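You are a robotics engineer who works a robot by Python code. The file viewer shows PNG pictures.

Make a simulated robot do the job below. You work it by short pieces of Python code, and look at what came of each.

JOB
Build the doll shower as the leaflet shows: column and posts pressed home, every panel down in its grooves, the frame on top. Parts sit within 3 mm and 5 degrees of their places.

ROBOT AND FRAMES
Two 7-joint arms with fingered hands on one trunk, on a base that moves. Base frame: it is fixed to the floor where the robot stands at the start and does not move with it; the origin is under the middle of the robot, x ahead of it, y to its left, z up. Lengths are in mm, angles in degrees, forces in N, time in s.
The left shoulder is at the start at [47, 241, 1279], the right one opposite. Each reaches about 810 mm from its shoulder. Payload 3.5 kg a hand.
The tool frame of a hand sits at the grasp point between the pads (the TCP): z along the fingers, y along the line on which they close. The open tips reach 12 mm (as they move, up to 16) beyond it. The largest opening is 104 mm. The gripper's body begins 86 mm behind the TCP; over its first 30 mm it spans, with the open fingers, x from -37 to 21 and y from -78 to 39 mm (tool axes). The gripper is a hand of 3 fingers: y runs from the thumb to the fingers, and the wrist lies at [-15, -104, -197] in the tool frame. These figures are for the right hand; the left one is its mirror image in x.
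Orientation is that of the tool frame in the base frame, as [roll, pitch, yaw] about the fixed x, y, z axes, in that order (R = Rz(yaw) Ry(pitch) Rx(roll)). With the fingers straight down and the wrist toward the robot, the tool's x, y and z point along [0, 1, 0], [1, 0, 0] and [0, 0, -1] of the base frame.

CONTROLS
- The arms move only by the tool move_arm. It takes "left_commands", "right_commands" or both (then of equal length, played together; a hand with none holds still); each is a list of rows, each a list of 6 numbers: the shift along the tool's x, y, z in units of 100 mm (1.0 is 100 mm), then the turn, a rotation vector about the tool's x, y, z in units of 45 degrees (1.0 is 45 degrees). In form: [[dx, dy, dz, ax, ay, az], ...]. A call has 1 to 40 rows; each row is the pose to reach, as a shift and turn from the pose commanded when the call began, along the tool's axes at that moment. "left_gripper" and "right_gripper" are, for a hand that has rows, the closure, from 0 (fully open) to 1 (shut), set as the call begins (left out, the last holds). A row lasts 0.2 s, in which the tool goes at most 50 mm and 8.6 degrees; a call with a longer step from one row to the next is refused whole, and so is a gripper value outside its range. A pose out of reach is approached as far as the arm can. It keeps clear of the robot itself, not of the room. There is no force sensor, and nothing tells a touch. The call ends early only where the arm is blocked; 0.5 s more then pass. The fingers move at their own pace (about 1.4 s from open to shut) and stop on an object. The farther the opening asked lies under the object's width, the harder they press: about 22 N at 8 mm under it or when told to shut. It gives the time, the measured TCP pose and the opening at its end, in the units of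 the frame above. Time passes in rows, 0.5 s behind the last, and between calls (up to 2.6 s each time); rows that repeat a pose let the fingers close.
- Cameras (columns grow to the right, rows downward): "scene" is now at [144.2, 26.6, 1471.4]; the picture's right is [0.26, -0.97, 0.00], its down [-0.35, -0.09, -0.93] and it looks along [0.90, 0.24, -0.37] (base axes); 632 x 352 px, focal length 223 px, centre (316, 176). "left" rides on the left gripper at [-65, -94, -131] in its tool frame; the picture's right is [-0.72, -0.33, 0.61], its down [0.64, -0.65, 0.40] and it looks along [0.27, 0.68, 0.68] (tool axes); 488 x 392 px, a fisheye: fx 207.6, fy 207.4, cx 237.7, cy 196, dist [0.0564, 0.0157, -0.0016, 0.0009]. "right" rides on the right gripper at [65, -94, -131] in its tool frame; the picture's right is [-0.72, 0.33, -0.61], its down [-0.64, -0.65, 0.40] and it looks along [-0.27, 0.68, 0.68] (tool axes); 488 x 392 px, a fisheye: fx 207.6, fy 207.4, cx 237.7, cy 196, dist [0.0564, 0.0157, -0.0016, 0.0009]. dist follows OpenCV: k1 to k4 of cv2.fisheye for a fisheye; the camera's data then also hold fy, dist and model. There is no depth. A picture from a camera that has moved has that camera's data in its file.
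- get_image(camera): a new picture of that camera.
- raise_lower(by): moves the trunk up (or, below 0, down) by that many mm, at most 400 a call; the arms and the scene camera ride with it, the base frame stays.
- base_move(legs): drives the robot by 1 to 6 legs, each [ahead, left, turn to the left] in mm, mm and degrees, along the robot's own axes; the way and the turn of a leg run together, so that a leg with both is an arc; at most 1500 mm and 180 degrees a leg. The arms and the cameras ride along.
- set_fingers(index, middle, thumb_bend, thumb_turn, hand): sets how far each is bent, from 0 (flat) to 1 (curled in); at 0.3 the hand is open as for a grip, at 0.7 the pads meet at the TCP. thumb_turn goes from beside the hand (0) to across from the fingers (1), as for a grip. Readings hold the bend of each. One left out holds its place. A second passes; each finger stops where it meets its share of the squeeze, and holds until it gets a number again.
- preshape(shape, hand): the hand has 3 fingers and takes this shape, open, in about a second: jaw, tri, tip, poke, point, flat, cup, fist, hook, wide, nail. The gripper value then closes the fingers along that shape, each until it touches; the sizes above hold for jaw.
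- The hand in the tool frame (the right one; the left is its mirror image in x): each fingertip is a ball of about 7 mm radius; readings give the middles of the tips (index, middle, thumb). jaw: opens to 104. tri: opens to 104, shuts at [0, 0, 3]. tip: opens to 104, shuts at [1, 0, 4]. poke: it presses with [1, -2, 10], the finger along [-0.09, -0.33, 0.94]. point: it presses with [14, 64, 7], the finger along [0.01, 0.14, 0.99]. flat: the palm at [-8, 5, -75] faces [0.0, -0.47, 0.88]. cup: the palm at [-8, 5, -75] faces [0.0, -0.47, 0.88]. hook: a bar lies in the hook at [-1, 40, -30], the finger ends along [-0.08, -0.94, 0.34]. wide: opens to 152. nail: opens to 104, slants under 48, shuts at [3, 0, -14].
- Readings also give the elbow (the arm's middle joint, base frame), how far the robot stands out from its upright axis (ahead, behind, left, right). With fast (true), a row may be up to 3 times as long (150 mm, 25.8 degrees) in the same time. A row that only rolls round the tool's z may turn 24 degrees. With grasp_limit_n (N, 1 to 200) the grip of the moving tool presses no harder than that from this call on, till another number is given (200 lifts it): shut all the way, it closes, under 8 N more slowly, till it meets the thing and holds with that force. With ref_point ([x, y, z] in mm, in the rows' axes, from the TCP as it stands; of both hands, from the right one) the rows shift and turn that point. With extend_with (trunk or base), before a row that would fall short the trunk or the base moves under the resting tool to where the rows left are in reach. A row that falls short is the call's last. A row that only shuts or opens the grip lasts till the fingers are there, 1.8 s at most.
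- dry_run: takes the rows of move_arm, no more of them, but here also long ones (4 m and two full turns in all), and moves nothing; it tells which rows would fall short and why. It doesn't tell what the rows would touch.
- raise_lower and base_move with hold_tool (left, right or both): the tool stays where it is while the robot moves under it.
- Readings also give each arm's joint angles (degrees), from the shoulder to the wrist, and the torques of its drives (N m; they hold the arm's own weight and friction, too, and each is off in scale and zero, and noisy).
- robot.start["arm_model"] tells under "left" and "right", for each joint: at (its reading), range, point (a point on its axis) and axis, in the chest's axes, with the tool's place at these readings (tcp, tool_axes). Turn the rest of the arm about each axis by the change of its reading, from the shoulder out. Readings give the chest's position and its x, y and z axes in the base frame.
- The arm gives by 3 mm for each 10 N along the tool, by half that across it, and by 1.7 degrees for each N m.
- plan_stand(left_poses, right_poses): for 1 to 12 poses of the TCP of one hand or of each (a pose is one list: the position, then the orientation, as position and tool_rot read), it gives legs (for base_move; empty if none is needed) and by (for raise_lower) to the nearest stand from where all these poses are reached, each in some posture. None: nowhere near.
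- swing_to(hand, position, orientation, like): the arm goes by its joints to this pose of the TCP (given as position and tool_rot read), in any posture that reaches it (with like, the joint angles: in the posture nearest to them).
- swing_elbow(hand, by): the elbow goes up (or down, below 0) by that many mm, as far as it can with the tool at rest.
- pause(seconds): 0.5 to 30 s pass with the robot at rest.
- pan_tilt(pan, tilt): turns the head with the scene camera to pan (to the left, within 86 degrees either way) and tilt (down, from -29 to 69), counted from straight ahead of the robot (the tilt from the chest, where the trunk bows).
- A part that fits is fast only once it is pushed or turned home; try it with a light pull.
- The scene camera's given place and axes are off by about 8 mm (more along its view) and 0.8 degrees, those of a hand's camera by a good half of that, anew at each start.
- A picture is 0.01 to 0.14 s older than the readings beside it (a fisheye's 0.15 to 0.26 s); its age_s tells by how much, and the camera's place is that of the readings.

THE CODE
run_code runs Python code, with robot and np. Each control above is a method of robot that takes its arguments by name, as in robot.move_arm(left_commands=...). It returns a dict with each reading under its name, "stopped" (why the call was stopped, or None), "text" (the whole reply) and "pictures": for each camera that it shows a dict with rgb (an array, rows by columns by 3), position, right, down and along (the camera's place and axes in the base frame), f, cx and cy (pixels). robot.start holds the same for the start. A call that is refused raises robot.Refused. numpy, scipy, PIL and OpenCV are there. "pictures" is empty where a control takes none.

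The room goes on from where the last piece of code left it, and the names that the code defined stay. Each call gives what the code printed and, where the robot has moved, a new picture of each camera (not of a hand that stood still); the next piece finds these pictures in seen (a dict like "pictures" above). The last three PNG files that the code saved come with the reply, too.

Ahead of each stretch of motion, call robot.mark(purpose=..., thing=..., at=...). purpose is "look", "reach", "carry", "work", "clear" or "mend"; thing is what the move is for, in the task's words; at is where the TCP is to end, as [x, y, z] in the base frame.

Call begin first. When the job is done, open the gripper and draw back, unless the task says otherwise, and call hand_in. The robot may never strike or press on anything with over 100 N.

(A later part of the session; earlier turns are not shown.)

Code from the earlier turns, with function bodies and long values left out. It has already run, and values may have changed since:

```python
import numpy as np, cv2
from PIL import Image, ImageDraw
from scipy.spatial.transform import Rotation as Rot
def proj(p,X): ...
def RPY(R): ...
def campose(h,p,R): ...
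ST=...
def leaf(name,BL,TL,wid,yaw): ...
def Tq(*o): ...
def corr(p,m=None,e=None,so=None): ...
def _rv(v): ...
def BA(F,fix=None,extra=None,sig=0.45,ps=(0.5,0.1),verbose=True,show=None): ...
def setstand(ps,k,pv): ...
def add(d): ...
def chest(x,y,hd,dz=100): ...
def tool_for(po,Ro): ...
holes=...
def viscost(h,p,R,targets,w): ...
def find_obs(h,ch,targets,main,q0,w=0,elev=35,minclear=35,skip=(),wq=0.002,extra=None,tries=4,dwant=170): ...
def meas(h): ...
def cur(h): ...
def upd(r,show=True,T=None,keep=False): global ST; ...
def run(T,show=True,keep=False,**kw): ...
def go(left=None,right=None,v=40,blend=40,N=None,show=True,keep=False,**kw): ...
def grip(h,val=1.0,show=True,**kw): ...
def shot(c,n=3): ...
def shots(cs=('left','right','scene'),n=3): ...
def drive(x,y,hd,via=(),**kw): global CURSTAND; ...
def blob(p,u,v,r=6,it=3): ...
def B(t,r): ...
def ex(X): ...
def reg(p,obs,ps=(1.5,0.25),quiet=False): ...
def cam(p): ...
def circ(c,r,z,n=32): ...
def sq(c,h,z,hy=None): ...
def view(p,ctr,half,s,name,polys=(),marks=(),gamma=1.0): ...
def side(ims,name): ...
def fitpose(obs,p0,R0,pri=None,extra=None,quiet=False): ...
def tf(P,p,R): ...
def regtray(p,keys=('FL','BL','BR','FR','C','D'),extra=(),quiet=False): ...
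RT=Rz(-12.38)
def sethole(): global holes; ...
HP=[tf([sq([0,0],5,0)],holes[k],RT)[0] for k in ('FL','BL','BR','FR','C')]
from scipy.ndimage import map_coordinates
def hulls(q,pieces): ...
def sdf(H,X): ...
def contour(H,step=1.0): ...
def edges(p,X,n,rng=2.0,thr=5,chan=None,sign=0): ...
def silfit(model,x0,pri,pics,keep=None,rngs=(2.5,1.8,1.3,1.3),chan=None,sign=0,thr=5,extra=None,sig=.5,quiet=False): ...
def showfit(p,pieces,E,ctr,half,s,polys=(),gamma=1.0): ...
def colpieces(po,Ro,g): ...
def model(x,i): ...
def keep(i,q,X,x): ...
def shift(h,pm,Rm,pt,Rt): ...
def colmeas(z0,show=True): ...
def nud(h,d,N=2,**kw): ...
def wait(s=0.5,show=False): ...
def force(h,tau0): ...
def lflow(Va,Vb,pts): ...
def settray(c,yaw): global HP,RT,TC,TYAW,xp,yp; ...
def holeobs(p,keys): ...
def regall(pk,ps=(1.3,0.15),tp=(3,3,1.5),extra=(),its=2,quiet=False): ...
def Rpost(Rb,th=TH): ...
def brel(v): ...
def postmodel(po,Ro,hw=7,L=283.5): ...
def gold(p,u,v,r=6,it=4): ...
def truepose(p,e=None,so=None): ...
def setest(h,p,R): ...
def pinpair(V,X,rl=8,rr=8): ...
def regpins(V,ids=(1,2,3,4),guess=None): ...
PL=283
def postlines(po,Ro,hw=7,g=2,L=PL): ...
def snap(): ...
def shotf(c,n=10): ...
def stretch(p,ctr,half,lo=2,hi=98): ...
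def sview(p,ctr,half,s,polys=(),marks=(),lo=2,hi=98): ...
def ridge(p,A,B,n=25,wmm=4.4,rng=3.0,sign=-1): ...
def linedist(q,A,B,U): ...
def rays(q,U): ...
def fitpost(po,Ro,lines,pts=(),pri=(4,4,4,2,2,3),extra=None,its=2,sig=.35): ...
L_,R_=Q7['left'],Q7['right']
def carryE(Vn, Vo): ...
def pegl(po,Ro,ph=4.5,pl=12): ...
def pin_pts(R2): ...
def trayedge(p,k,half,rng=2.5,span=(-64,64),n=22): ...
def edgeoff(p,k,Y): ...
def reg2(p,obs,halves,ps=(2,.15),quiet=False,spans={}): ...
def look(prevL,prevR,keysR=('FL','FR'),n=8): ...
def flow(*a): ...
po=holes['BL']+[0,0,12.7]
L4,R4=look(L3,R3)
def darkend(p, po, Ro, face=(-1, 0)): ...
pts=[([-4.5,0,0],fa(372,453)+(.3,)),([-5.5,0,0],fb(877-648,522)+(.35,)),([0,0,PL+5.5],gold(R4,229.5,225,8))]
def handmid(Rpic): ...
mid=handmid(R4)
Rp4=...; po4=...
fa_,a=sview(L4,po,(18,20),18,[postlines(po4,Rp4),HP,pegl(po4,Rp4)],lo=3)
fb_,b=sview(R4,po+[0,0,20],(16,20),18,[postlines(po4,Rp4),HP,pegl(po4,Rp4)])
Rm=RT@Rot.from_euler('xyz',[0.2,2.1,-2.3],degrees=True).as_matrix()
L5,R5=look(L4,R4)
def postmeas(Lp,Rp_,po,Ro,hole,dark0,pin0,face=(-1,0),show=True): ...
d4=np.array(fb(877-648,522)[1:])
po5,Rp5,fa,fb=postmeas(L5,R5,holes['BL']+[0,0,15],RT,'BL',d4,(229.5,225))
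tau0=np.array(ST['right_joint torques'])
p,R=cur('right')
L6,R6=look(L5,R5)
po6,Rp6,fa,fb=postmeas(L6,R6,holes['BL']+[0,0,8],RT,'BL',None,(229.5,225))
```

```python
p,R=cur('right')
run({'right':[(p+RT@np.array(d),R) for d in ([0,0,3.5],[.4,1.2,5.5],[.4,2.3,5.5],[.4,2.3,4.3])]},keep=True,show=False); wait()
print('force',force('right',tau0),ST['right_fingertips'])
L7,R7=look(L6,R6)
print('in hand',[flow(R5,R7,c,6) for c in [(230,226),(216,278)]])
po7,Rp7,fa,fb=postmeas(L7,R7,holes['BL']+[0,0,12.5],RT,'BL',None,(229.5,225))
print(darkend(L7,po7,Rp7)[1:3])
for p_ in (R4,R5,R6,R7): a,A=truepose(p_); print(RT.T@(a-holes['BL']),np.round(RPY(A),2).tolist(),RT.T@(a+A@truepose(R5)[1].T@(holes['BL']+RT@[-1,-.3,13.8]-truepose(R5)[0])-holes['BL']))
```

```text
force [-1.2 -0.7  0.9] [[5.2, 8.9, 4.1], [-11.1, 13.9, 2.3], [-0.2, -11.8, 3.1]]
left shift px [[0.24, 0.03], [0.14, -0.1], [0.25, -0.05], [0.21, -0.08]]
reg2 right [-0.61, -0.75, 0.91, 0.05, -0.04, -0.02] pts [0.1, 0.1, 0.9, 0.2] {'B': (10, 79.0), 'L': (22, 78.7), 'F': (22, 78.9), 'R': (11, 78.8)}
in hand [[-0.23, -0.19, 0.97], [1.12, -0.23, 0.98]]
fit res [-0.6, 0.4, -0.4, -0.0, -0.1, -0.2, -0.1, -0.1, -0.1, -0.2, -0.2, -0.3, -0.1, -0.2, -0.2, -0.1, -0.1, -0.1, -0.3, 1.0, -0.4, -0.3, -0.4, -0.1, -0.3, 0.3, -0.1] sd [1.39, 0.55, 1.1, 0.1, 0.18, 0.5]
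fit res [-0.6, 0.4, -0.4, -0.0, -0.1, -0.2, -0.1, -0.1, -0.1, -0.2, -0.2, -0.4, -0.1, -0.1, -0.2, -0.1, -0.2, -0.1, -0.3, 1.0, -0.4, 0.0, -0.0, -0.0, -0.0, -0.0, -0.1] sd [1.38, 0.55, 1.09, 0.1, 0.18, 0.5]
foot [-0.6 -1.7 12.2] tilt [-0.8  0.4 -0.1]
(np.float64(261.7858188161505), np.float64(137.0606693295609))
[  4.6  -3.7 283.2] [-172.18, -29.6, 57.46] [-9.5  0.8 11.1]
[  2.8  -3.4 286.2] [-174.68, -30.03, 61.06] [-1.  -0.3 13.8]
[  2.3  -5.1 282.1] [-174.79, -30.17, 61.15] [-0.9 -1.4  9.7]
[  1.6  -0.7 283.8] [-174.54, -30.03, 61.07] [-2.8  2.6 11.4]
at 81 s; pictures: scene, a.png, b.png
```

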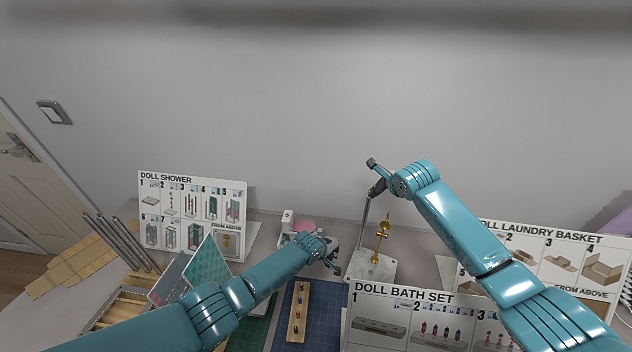

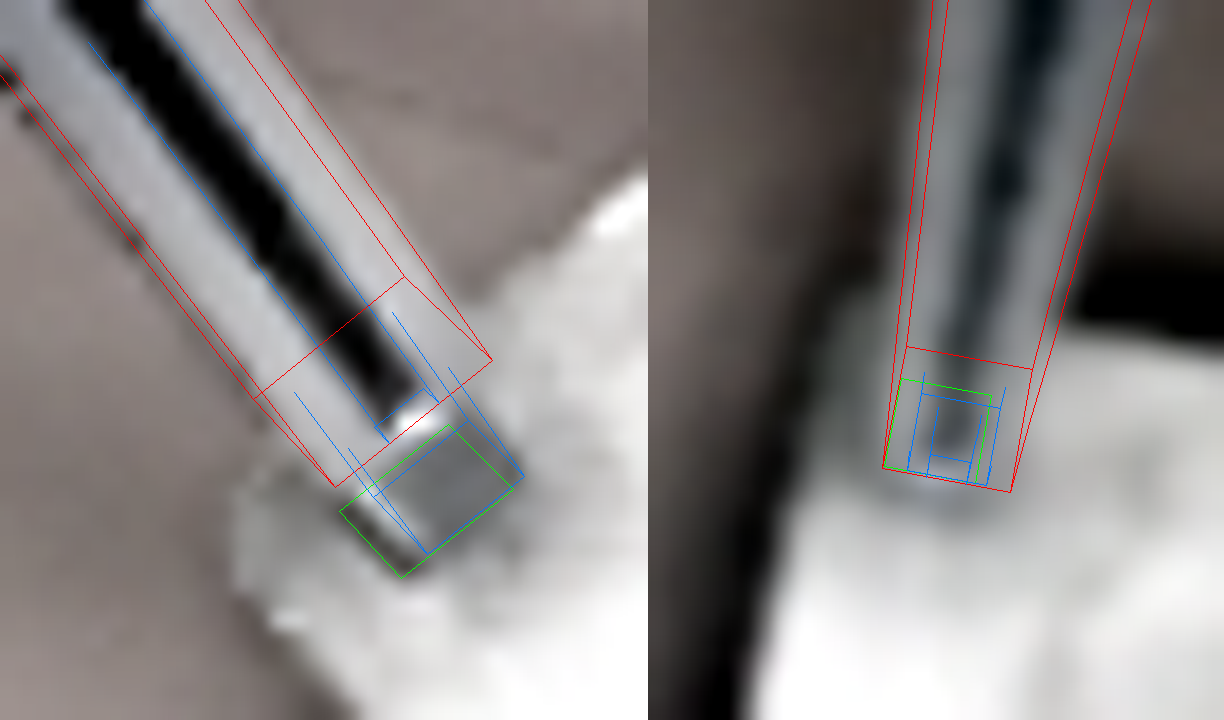

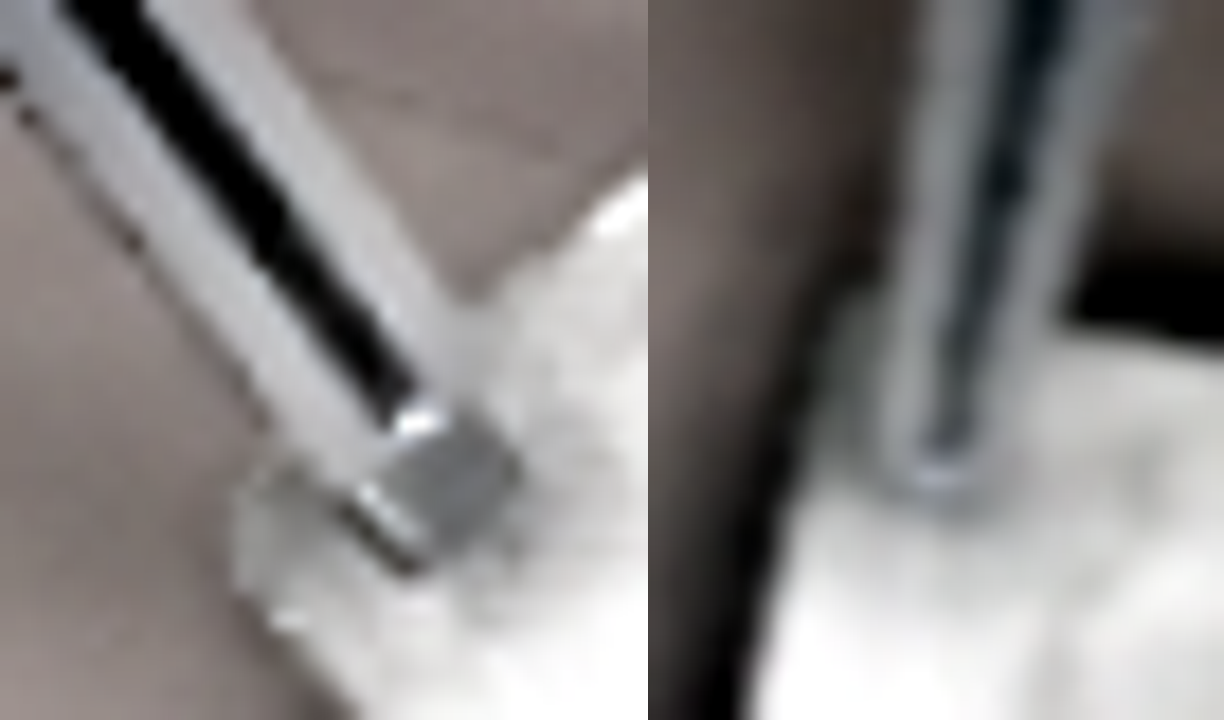

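```python
nud('right',[0,0,3.0],N=2,show=False); wait(0.8)
print('force',force('right',tau0),ST['right_fingertips'])
L8,R8=look(L7,R7)
print('in hand',[flow(R5,R8,c,6) for c in [(230,226),(216,278)]])
po8,Rp8,fa,fb=postmeas(L8,R8,holes['BL']+[0,0,14],RT,'BL',None,(229.5,225))
print(darkend(L8,po8,Rp8)[1:3])
a,A=truepose(R8); print(RT.T@(a-holes['BL']),np.round(RPY(A),2).tolist())
```

```text
force [ 1.3  0.8 -0.6] [[5.2, 8.9, 4.1], [-11.1, 13.9, 2.3], [-0.2, -11.8, 3.1]]
left shift px [[-0.11, 0.12], [-0.1, 0.09], [-0.09, 0.09], [-0.07, 0.09]]
reg2 right [-0.64, -1.61, 0.22, 0.07, -0.02, 0.01] pts [0.2, 0.2, 0.3, 0.3] {'B': (10, 78.8), 'L': (22, 78.7), 'F': (22, 78.9), 'R': (12, 78.8)}
in hand [[-0.28, -0.22, 0.98], [1.0, -0.26, 0.99]]
fit res [-0.1, 0.0, 0.1, 0.1, -0.4, -0.2, -0.2, -0.3, -0.1, -0.2, -0.0, -0.0, 0.1, 0.3, 0.2, 0.4, 0.3, 0.5, -0.4, 0.8, 0.3, -0.4, -0.2, 0.4, -0.3, 0.4, 0.1] sd [1.42, 0.56, 1.11, 0.1, 0.18, 0.5]
fit res [-0.2, 0.1, 0.1, 0.1, -0.4, -0.2, -0.2, -0.3, -0.2, -0.2, -0.1, -0.0, 0.1, 0.3, 0.2, 0.3, 0.3, 0.4, -0.3, 0.8, 0.2, -0.1, 0.0, 0.3, 0.0, 0.0, 0.0] sd [1.4, 0.55, 1.1, 0.1, 0.18, 0.5]
foot [-1.7 -1.2 15. ] tilt [-0.9  0.6  0. ]
(np.float64(260.65755715110225), np.float64(136.50138615411632))
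[  1.6  -0.1 288.1] [-174.56, -30.04, 61.05]
at 83 s; pictures: scene, right, a.png, b.png
```

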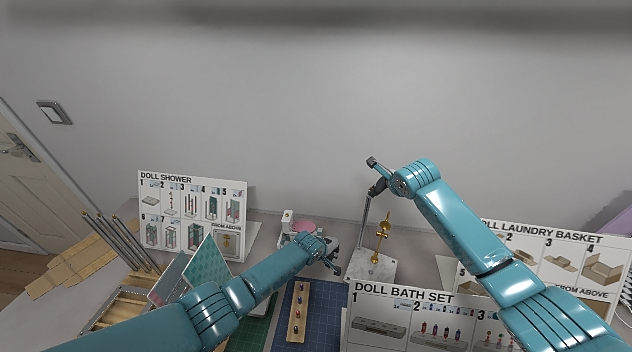

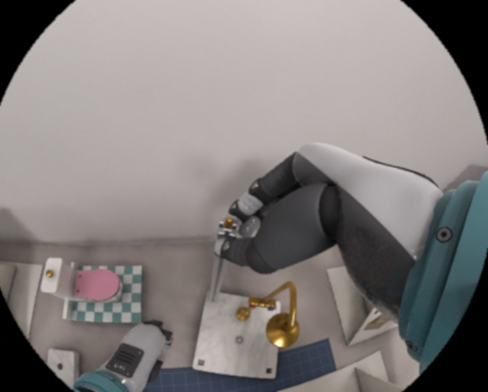

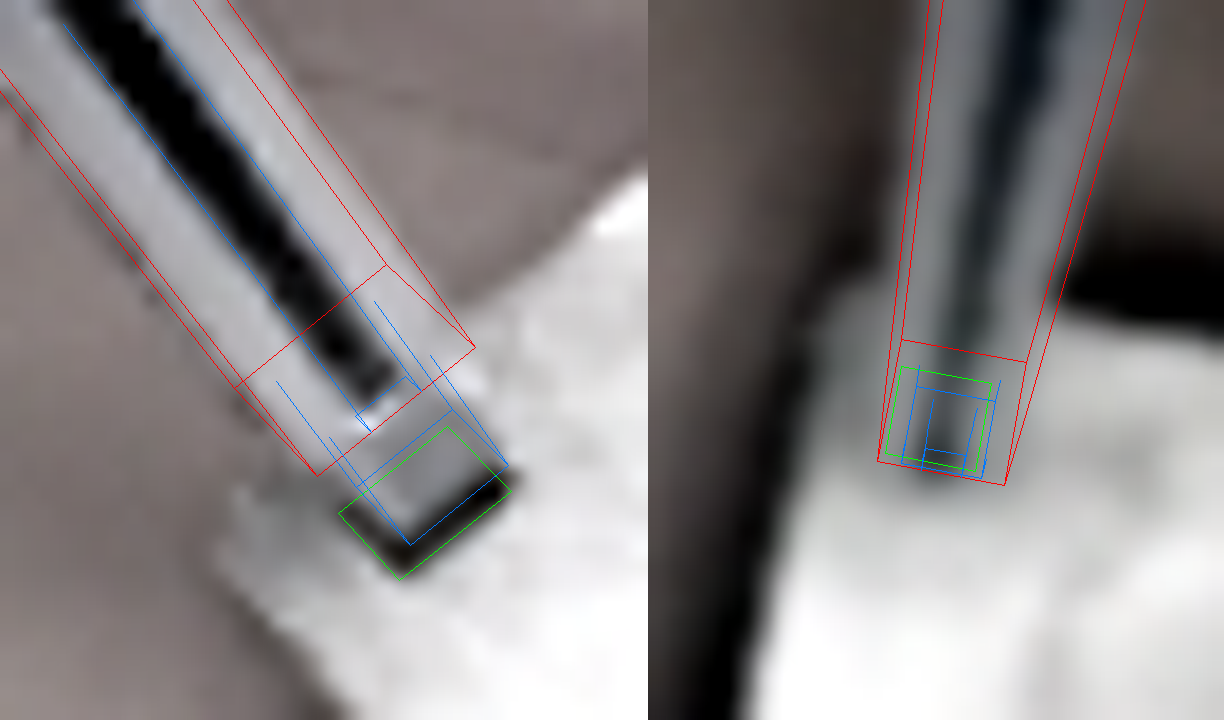

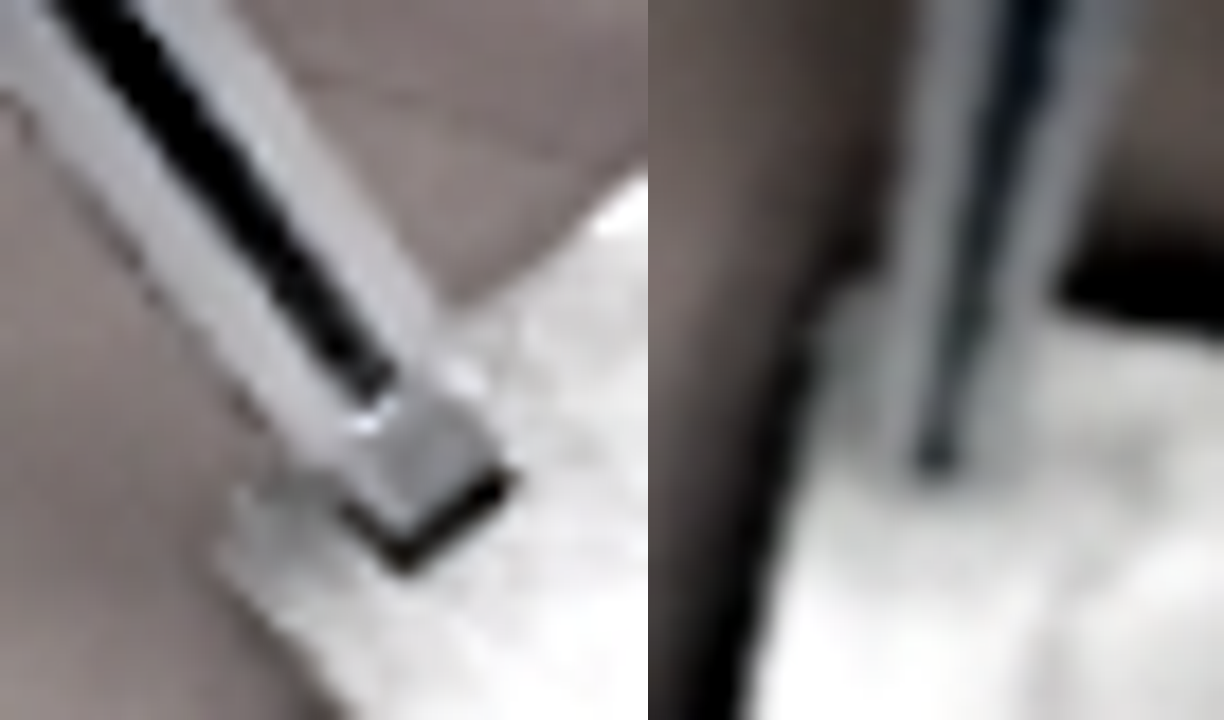

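```python
nud('right',[0.9,1.3,-2.0],N=2,show=False); wait(0.8)
L9,R9=look(L8,R8)
print('in hand',[flow(R8,R9,c,6) for c in [(230,226),(216,278)]])
po9,Rp9,fa,fb=postmeas(L9,R9,holes['BL']+[0,0,12.5],RT,'BL',None,(229.5,225))
print(darkend(L9,po9,Rp9)[1:3])
a,A=truepose(R9); print(RT.T@(a-holes['BL']),np.round(RPY(A),2).tolist())
```

```text
left shift px [[-0.03, -0.02], [0.02, -0.01], [0.01, -0.01], [0.01, -0.04]]
reg2 right [0.46, -0.48, 0.78, 0.04, 0.04, 0.01] pts [0.3, -0.6, 1.1, 0.3] {'B': (10, 79.0), 'L': (21, 78.7), 'F': (22, 78.8), 'R': (11, 79.1)}
in hand [[0.06, -0.03, 0.99], [0.06, -0.18, 1.0]]
fit res [-0.3, 0.2, 0.0, 0.2, -0.2, -0.2, -0.2, -0.1, -0.2, -0.1, -0.1, -0.2, 0.0, -0.1, 0.0, 0.1, 0.1, 0.2, -1.1, -0.3, 0.2, -0.2, -0.1, 0.7, -0.3, 0.4, -0.0] sd [1.49, 0.58, 1.18, 0.1, 0.19, 0.5]
fit res [-0.3, 0.2, 0.0, 0.2, -0.2, -0.2, -0.2, -0.1, -0.2, -0.1, -0.2, -0.2, -0.0, -0.0, 0.0, 0.2, 0.2, 0.1, -0.9, -0.3, -0.0, -0.2, 0.1, 0.4, 0.0, 0.0, -0.0] sd [1.43, 0.56, 1.13, 0.1, 0.18, 0.5]
foot [-1.4 -0.6 14.1] tilt [-0.9  0.8 -0. ]
(np.float64(260.510754046847), np.float64(137.063474564038))
[  1.7  -1.2 286.7] [-174.56, -29.99, 61.01]
at 84 s; pictures: scene, a.png, b.png
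```

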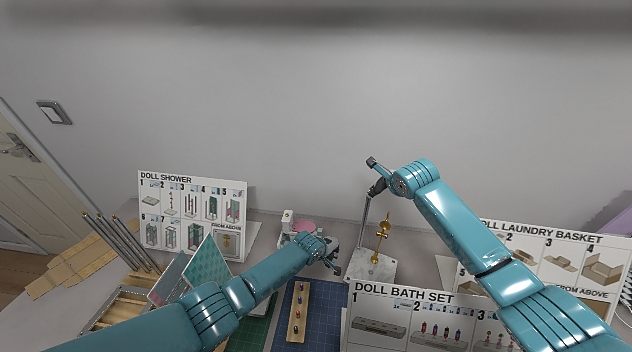

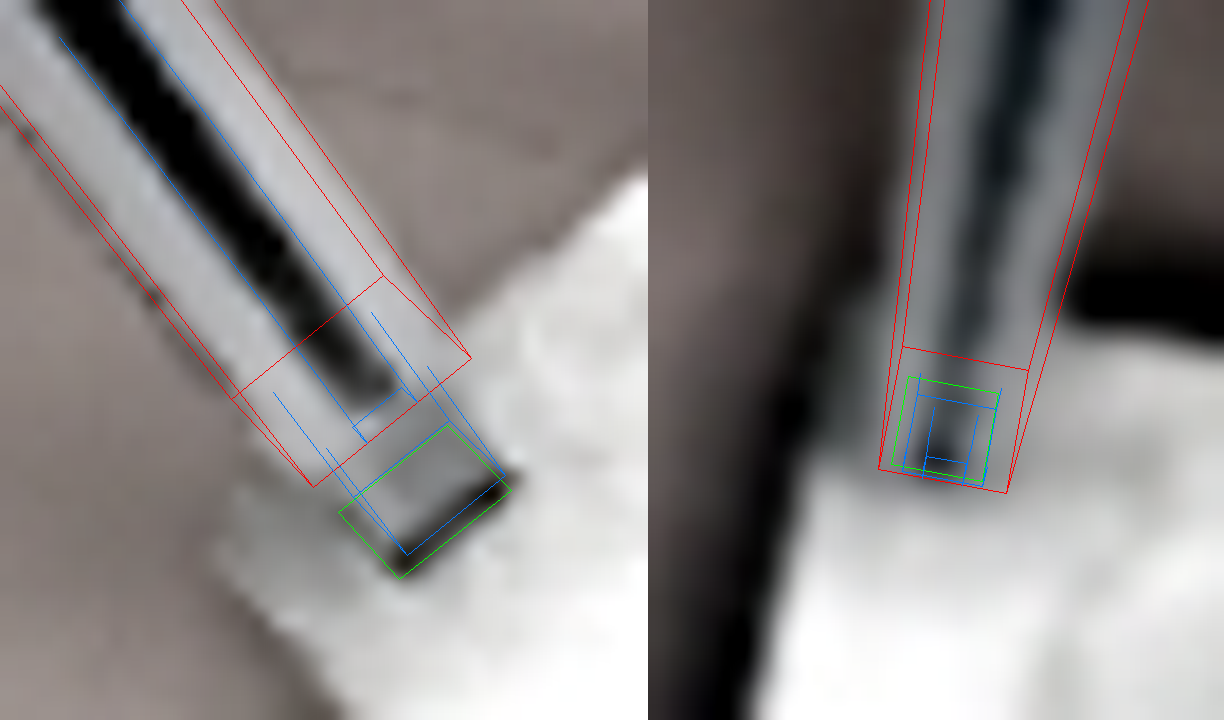

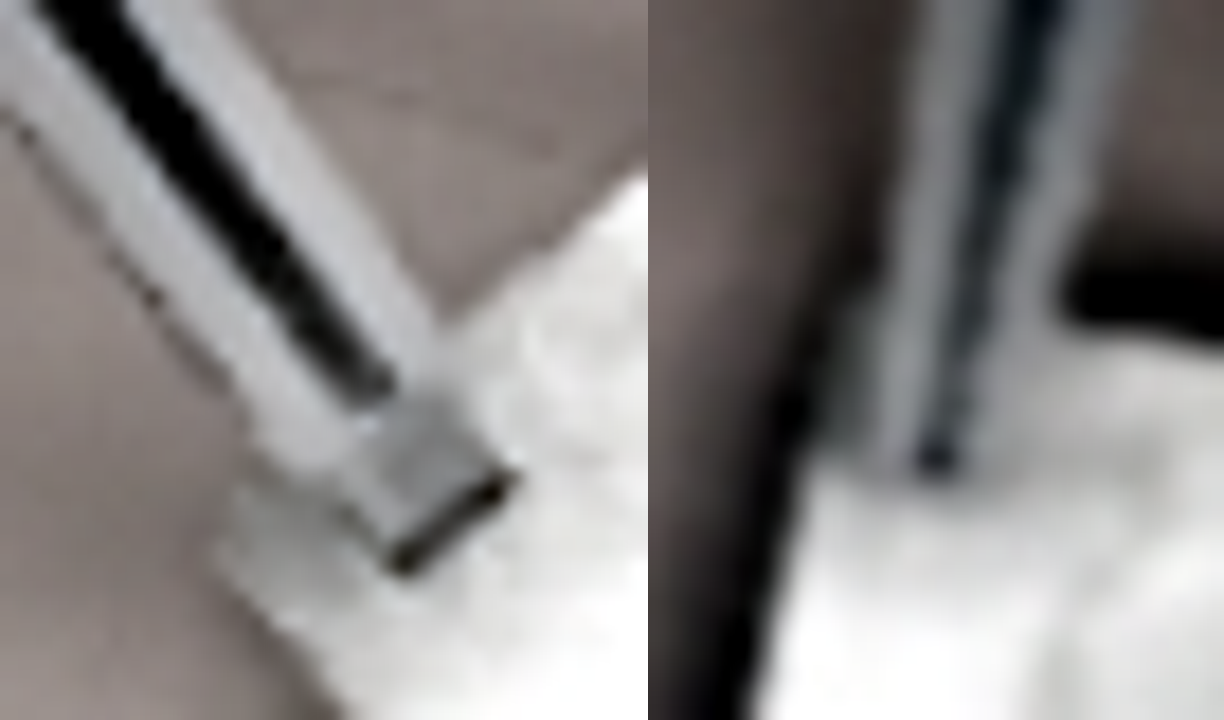

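```python
p,R=cur('right')
run({'right':[(p+RT@np.array(d),R) for d in ([.4,.5,-.7],[.5,.6,-1.5],[.5,.7,-2.5],[.5,.7,-3.5])]},keep=True,show=False); wait()
print('force',force('right',tau0),ST['right_fingertips'])
L10,R10=look(L9,R9)
print('in hand',[flow(R9,R10,c,6) for c in [(230,226),(216,278)]])
po10,Rp10,fa,fb=postmeas(L10,R10,holes['BL']+[0,0,10.5],RT,'BL',None,(229.5,225))
print(darkend(L10,po10,Rp10)[1:3])
a,A=truepose(R10); print(RT.T@(a-holes['BL']),np.round(RPY(A),2).tolist())
```

```text
force [-0.6 -0.1 -1. ] [[5.2, 8.9, 4.1], [-11.1, 13.9, 2.3], [-0.2, -11.8, 3.1]]
left shift px [[0.06, -0.1], [0.09, -0.05], [0.03, -0.08], [0.02, -0.04]]
reg2 right [1.37, -0.22, 0.77, 0.03, 0.06, -0.03] pts [0.3, -0.5, 0.3, 0.4] {'B': (11, 78.9), 'L': (22, 78.7), 'F': (22, 78.8), 'R': (11, 78.8)}
in hand [[0.0, -0.06, 0.97], [0.1, 0.36, 0.99]]
fit res [-0.4, 0.3, 0.1, 0.2, -0.3, -0.2, -0.1, -0.2, -0.2, -0.1, -0.0, -0.1, -0.1, -0.1, -0.1, -0.0, 0.1, 0.2, -0.8, -1.3, -0.4, -0.0, 0.1, 0.2, -0.3, 0.5, -0.0] sd [1.4, 0.54, 1.12, 0.1, 0.18, 0.5]
fit res [-0.4, 0.3, 0.1, 0.1, -0.3, -0.1, -0.1, -0.2, -0.2, -0.1, -0.1, -0.1, -0.1, -0.1, -0.1, 0.0, 0.1, 0.1, -0.7, -1.3, -0.5, -0.1, 0.0, 0.1, 0.0, 0.0, -0.1] sd [1.4, 0.54, 1.11, 0.1, 0.18, 0.5]
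foot [-0.5  0.6 10.9] tilt [-0.9  0.8 -0.1]
(np.float64(260.7167552056279), np.float64(138.84511605153978))
[  3.   -1.6 282.2] [-174.77, -29.96, 61.02]
at 86 s; pictures: scene, right, a.png, b.png
```

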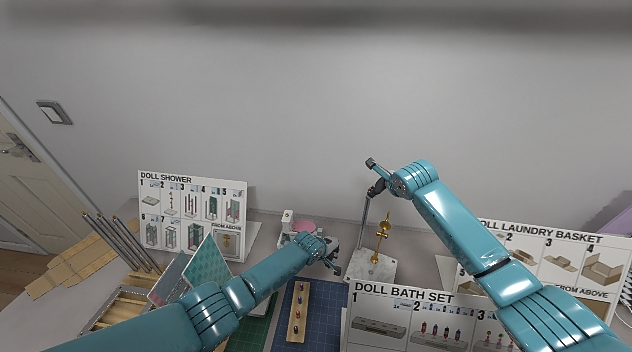

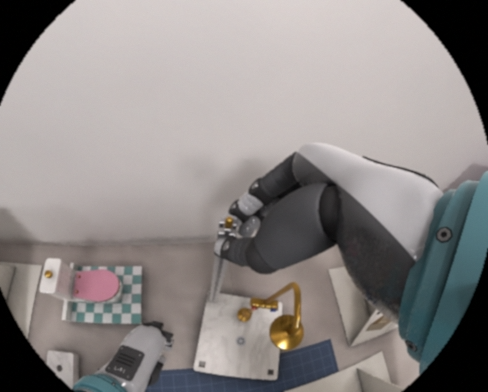

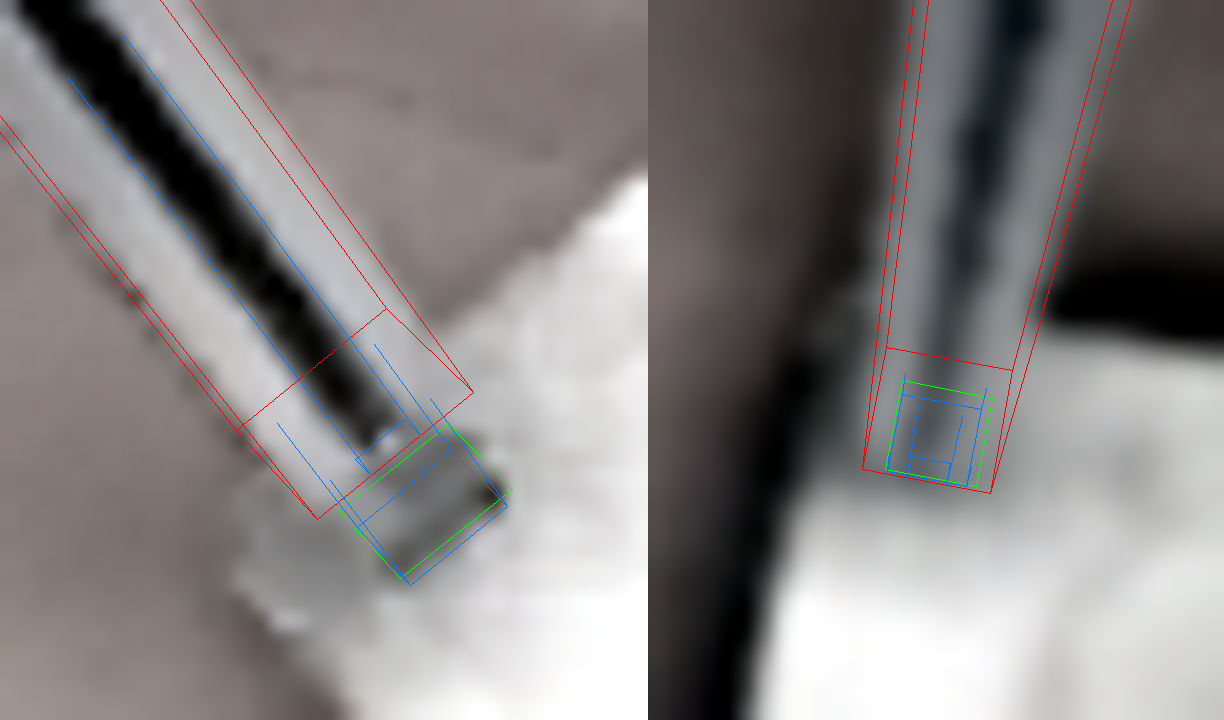

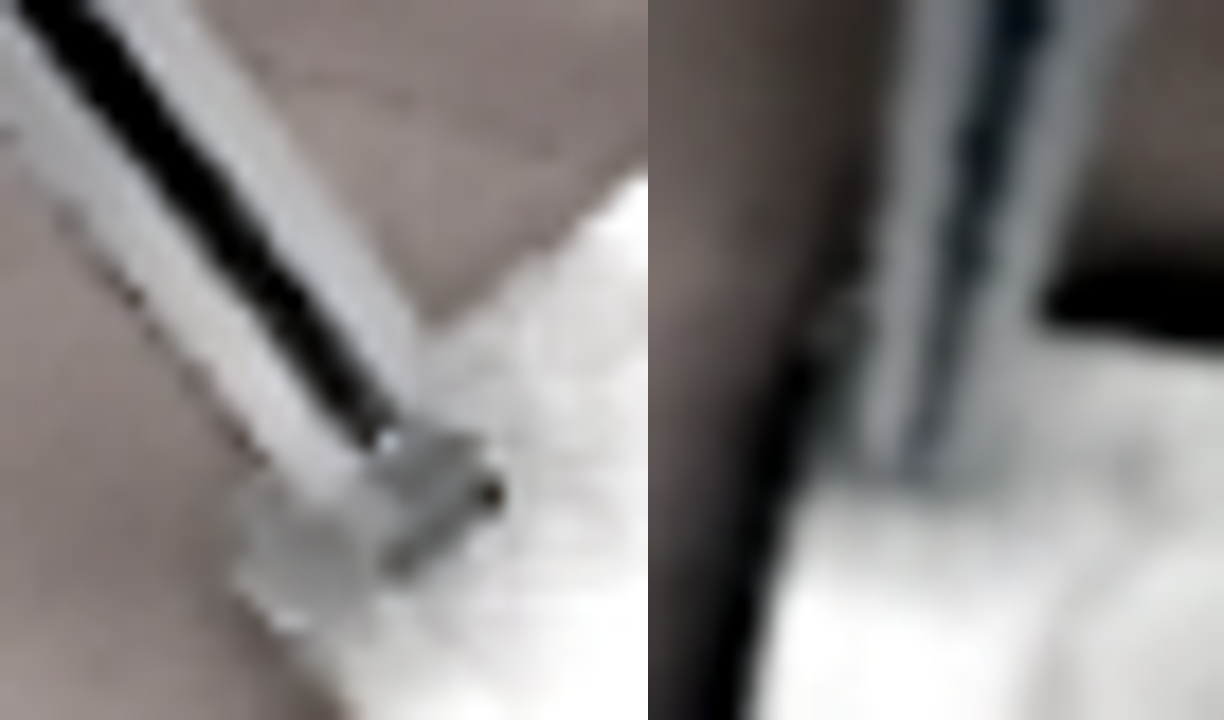

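```python
p,R=cur('right')
run({'right':[(p+RT@np.array(d),R) for d in ([0,-.5,-.2],[0,-.6,-1.5],[0,-.6,-3],[0,-.6,-4])]},keep=True,show=False); wait()
print('force',force('right',tau0),ST['right_fingertips'])
L11,R11=look(L10,R10)
print('in hand',[flow(R9,R11,c,6) for c in [(230,226),(216,278)]])
po11,Rp11,fa,fb=postmeas(L11,R11,holes['BL']+[0,0,7.5],RT,'BL',None,(229.5,225))
print(darkend(L11,po11,Rp11)[1:3])
a,A=truepose(R11); print(RT.T@(a-holes['BL']),np.round(RPY(A),2).tolist())
```

```text
force [-1.7 -0.4 -5.6] [[5.2, 8.9, 4.1], [-11.1, 13.9, 2.3], [0.9, -11.8, 3.1]]
left shift px [[-0.22, 0.0], [-0.13, 0.05], [-0.34, 0.08], [-0.23, 0.1]]
reg2 right [0.44, -0.45, 0.75, 0.05, 0.05, 0.02] pts [0.1, -0.2, -0.2, 0.2] {'B': (11, 78.9), 'L': (21, 78.8), 'F': (22, 78.8), 'R': (12, 78.7)}
in hand [[-0.27, -0.85, 0.97], [0.33, 1.41, 0.98]]
fit res [-0.3, 0.3, -0.1, 0.1, -0.2, 0.1, -0.1, -0.1, -0.1, -0.3, -0.1, -0.2, -0.1, 0.0, 0.2, -0.1, -0.9, 0.2, 0.0, 0.6, -0.0, 0.8, -0.4, 0.4, -0.0] sd [1.49, 0.57, 1.19, 0.1, 0.19, 0.5]
fit res [-0.3, 0.2, -0.1, 0.1, -0.3, -0.1, -0.1, -0.1, -0.1, -0.1, -0.1, -0.2, -0.3, -0.1, 0.1, -0.1, -0.1, 0.2, -0.7, 0.2, -0.1, -0.2, 0.0, 0.3, 0.0, 0.0, -0.0] sd [1.4, 0.54, 1.11, 0.1, 0.18, 0.5]
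foot [1.6 0.5 9.2] tilt [-1.   0.7 -0. ]
(np.float64(260.5620867023015), np.float64(139.01346630619398))
[  4.5   0.9 281.1] [-174.87, -30.29, 61.1]
at 87 s; pictures: scene, a.png, b.png
```

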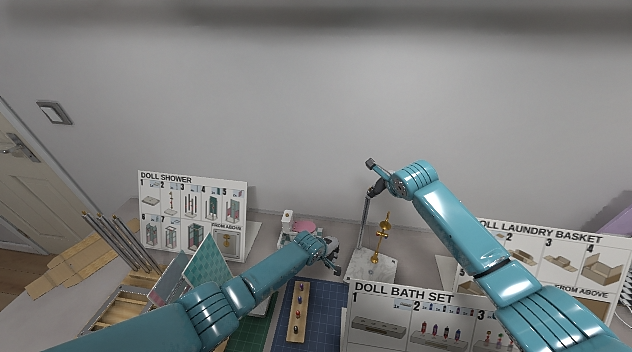

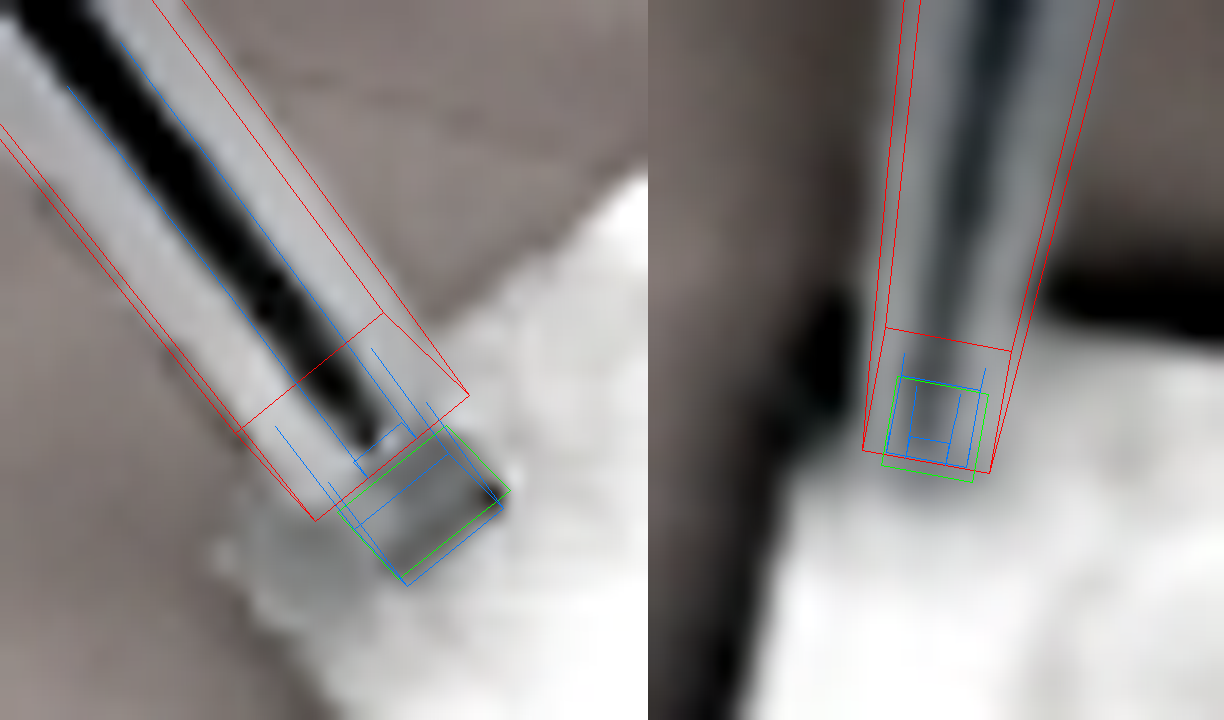

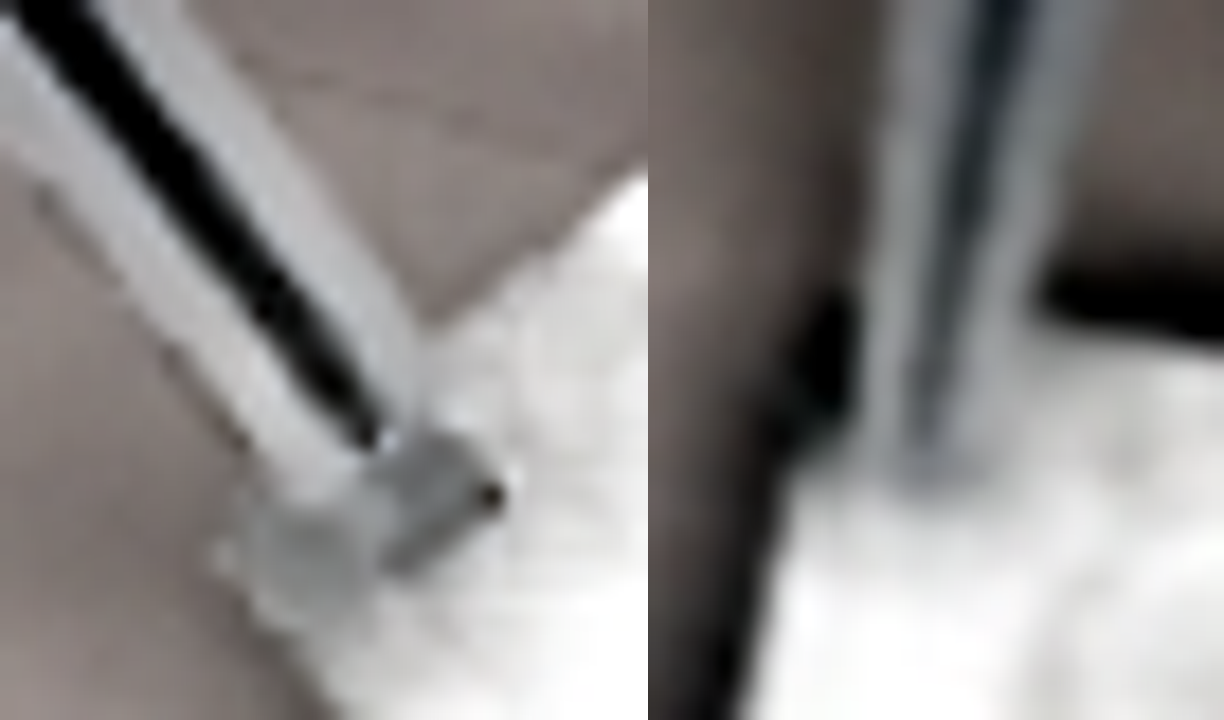

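```python
def rect(p,c,half=11,res=.1,z=0.):
    s=np.arange(-half,half+1e-6,res); Yg,Xg=np.meshgrid(-s,-s); P=c+np.stack([Xg,Yg,np.zeros_like(Xg)+z],-1)@RT.T
    U=proj(cam(p),P); I=p.get('f32',p['rgb']).astype(float).mean(-1); return map_coordinates(I,[U[...,1],U[...,0]],order=3),s
ims=[]
for p_ in (L_,L6,L8,L9,L10,L11):
    A,s=rect(p_,holes['BL']); ref=np.median(A[-15:,60:160]); im=Image.fromarray(np.clip((A/ref-.3)/.8*255,0,255).astype(np.uint8)).resize((442,442),Image.BICUBIC).convert('RGB'); d=ImageDraw.Draw(im)
    a,b=(11-5.15)*20,(11+5.15)*20
    for x_,y_ in ((a,a),(a,b),(b,a),(b,b)): d.line([x_-6,y_,x_+6,y_],fill=(255,0,0)); d.line([x_,y_-6,x_,y_+6],fill=(255,0,0))
    ims.append(im); print(np.round(A[110:200:8,90:130].mean(1)/ref,2).tolist())
o=Image.new('RGB',(442*3,884))
for i,im in enumerate(ims): o.paste(im,(442*(i%3),442*(i//3)))
o.save('a.png')
```

```text
[0.39, 0.39, 0.38, 0.38, 0.4, 0.47, 0.58, 0.73, 0.87, 0.98, 1.02, 1.02]
[0.8, 0.8, 0.81, 0.79, 0.77, 0.75, 0.74, 0.76, 0.81, 0.86, 0.92, 0.96]
[0.73, 0.67, 0.58, 0.48, 0.42, 0.43, 0.52, 0.65, 0.8, 0.91, 0.97, 0.99]
[0.78, 0.75, 0.68, 0.6, 0.54, 0.53, 0.59, 0.7, 0.82, 0.92, 0.97, 0.99]
[0.73, 0.73, 0.71, 0.69, 0.67, 0.67, 0.71, 0.77, 0.85, 0.93, 0.97, 0.99]
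[0.72, 0.72, 0.7, 0.68, 0.66, 0.66, 0.69, 0.75, 0.83, 0.91, 0.96, 0.99]
at 87 s; pictures: a.png
```

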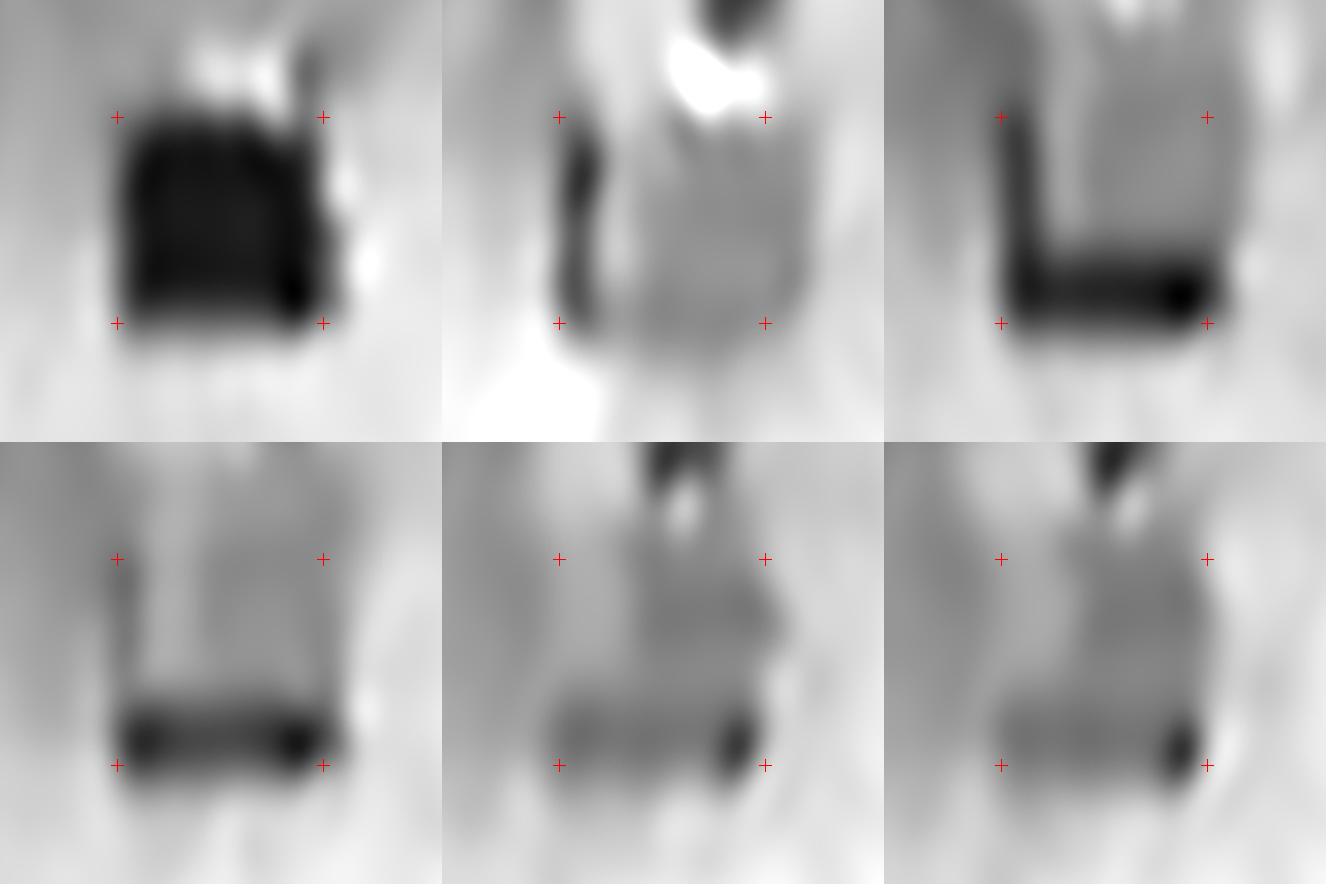

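```python
p,R=cur('right')
run({'right':[(p+RT@np.array(d),R) for d in ([0,0,4],[0,0,7.8],[0,-.8,7.8],[0,-.8,7.0])]},keep=True,show=False); wait()
print('force',force('right',tau0),ST['right_fingertips'])
L12,R12=look(L11,R11)
po12,Rp12,fa,fb=postmeas(L12,R12,holes['BL']+[0,0,12],RT,'BL',None,(229.5,225))
def rects(pl,hole,name='b.png'):
    ims=[]
    for p_ in pl:
        A,s=rect(p_,holes[hole]); ref=np.median(A[-15:,60:160]); im=Image.fromarray(np.clip((A/ref-.3)/.8*255,0,255).astype(np.uint8)).resize((442,442),Image.BICUBIC).convert('RGB'); d=ImageDraw.Draw(im)
        a,b=(11-5.15)*20,(11+5.15)*20
        for x_,y_ in ((a,a),(a,b),(b,a),(b,b)): d.line([x_-6,y_,x_+6,y_],fill=(255,0,0)); d.line([x_,y_-6,x_,y_+6],fill=(255,0,0))
        ims.append(im)
    side(ims,name)
rects([L9,L11,L12],'BL')
a,A=truepose(R12); print(RT.T@(a-holes['BL']),np.round(RPY(A),2).tolist())
```

```text
force [-0.6 -0.3  0.6] [[5.2, 8.9, 4.1], [-11.1, 13.9, 2.3], [0.9, -11.8, 3.1]]
left shift px [[0.34, -0.03], [0.15, -0.11], [0.41, -0.08], [0.31, -0.12]]
reg2 right [0.45, -1.43, 0.86, 0.07, 0.03, -0.01] pts [0.3, -0.7, 0.4, -0.3] {'B': (11, 79.0), 'L': (21, 78.7), 'F': (22, 78.7), 'R': (11, 78.9)}
fit res [-0.3, 0.3, -0.1, 0.0, -0.2, -0.0, -0.0, -0.0, 0.0, -0.1, -0.3, -0.2, -0.1, -0.1, -0.2, 0.0, -0.1, 0.1, -0.1, 0.2, 0.3, 0.1, -0.2, 0.3, -0.4, 0.4, -0.0] sd [1.4, 0.55, 1.1, 0.1, 0.18, 0.5]
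fit res [-0.4, 0.3, -0.2, -0.0, -0.2, -0.0, -0.1, -0.1, -0.0, -0.2, -0.3, -0.2, -0.2, -0.1, -0.1, 0.1, -0.1, 0.1, -0.1, 0.2, 0.3, -0.1, 0.0, 0.1, 0.0, 0.0, -0.1] sd [1.39, 0.55, 1.09, 0.1, 0.18, 0.5]
foot [ 0.3 -0.7 12.6] tilt [-0.9  0.6 -0.1]
[  3.7  -1.  285.8] [-174.69, -30.0, 61.05]
at 89 s; pictures: scene, right, a.png, b.png
```

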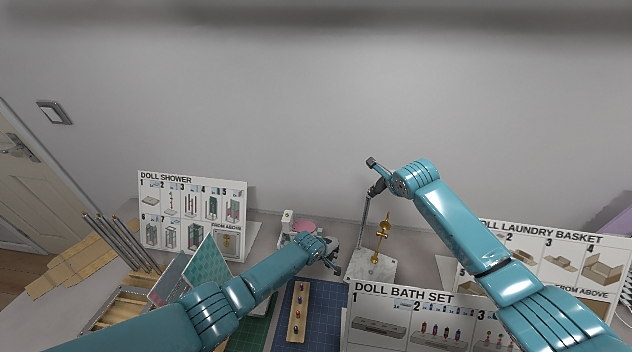

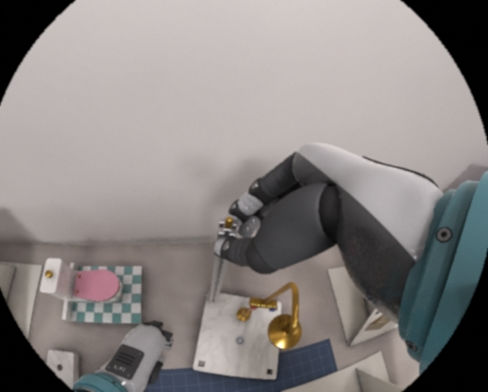

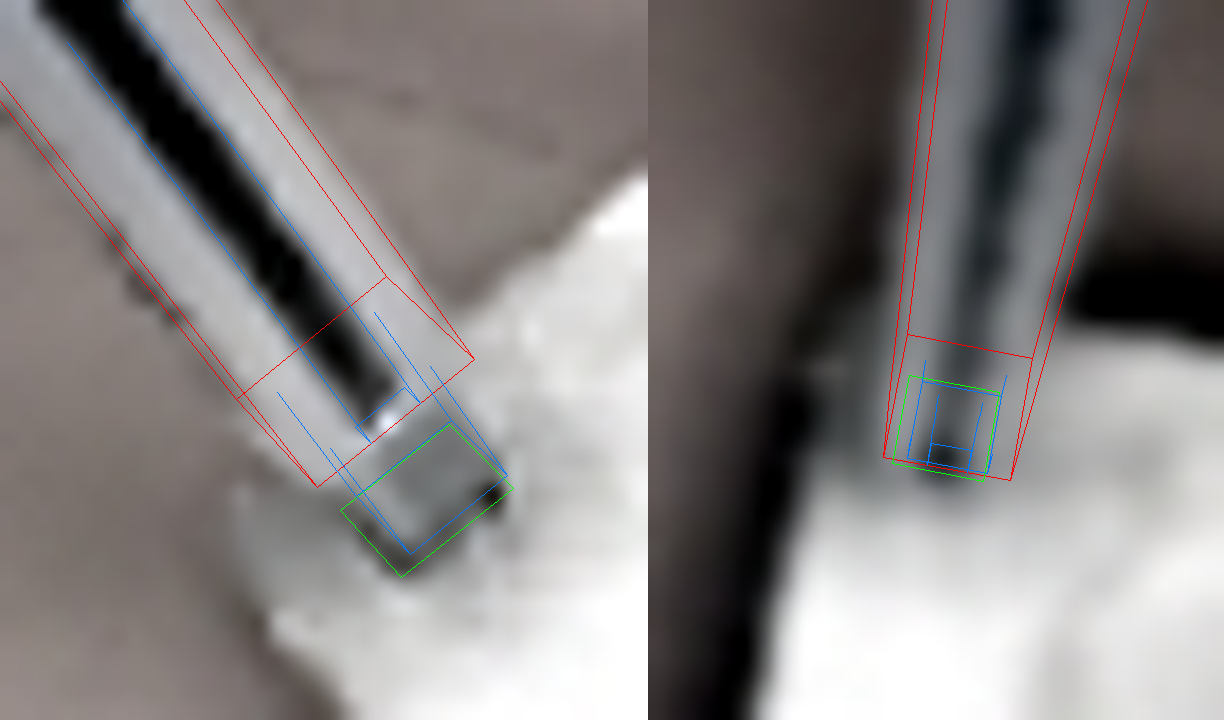

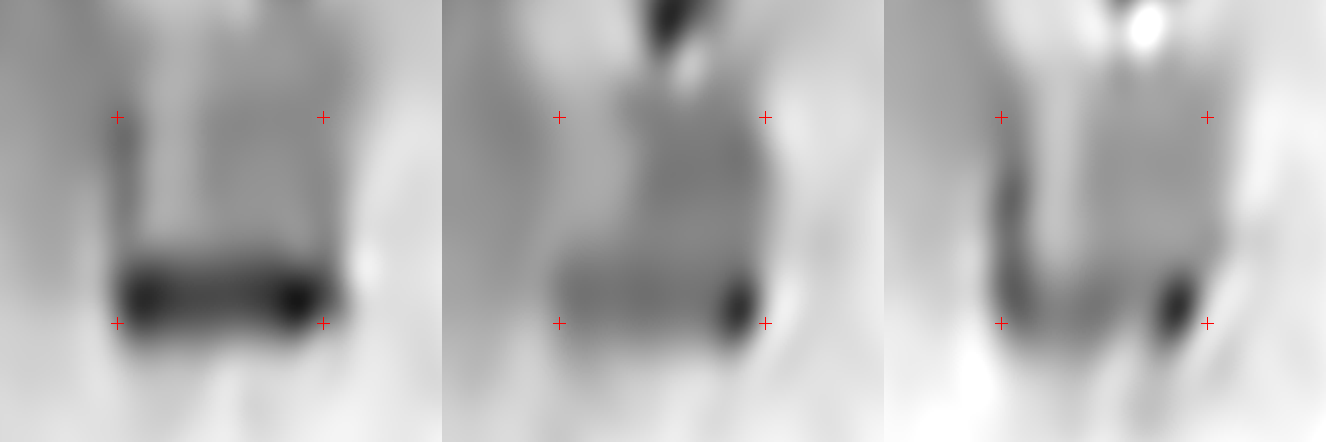

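```python
p,R=cur('right')
run({'right':[(p+RT@np.array(d),R) for d in ([0,.3,-.4],[0,.5,-.8],[0,0,-1.2],[0,-.2,-1.6],[0,.3,-2.1],[0,.2,-3],[0,.2,-4.5])]},keep=True,show=False); wait()
print('force',force('right',tau0),ST['right_fingertips'])
L13,R13=look(L12,R12)
po13,Rp13,fa,fb=postmeas(L13,R13,holes['BL']+[0,0,8.5],RT,'BL',None,(229.5,225))
rects([L11,L12,L13],'BL')
a,A=truepose(R13); print(RT.T@(a-holes['BL']),np.round(RPY(A),2).tolist(),darkend(L13,po13,Rp13)[1:3])
```

```text
force [-0.4  0.1 -3. ] [[5.2, 8.9, 4.1], [-11.1, 13.9, 2.3], [0.9, -11.8, 3.1]]
left shift px [[-0.26, 0.0], [-0.15, 0.13], [-0.3, 0.03], [-0.21, 0.08]]
reg2 right [-0.52, -0.9, 0.84, 0.06, -0.03, -0.02] pts [0.4, -0.3, 0.7, -0.0] {'B': (10, 79.0), 'L': (22, 78.7), 'F': (22, 78.8), 'R': (11, 78.9)}
fit res [-0.1, 0.2, -0.2, 0.0, -0.1, -0.0, -0.0, -0.0, -0.1, 0.0, 0.1, -0.1, -0.2, -0.1, -0.1, -0.1, 0.2, 0.0, -0.3, 0.9, 0.2, 0.6, 0.0, 0.5, -0.2, 0.3, -0.0] sd [1.42, 0.54, 1.13, 0.1, 0.18, 0.5]
fit res [-0.2, 0.1, -0.2, -0.0, -0.2, -0.0, -0.0, -0.0, -0.1, -0.0, -0.1, -0.1, -0.1, -0.1, 0.0, -0.1, 0.1, 0.1, -0.2, 0.9, 0.1, -0.0, -0.0, 0.2, -0.0, 0.0, -0.0] sd [1.38, 0.53, 1.09, 0.1, 0.18, 0.5]
foot [2.1 0.7 9.5] tilt [-0.6  0.4 -0. ]
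[  4.4   0.4 282.3] [-174.75, -30.23, 61.17] (np.float64(260.1617624473202), np.float64(138.8195124493604))
at 91 s; pictures: scene, a.png, b.png
```

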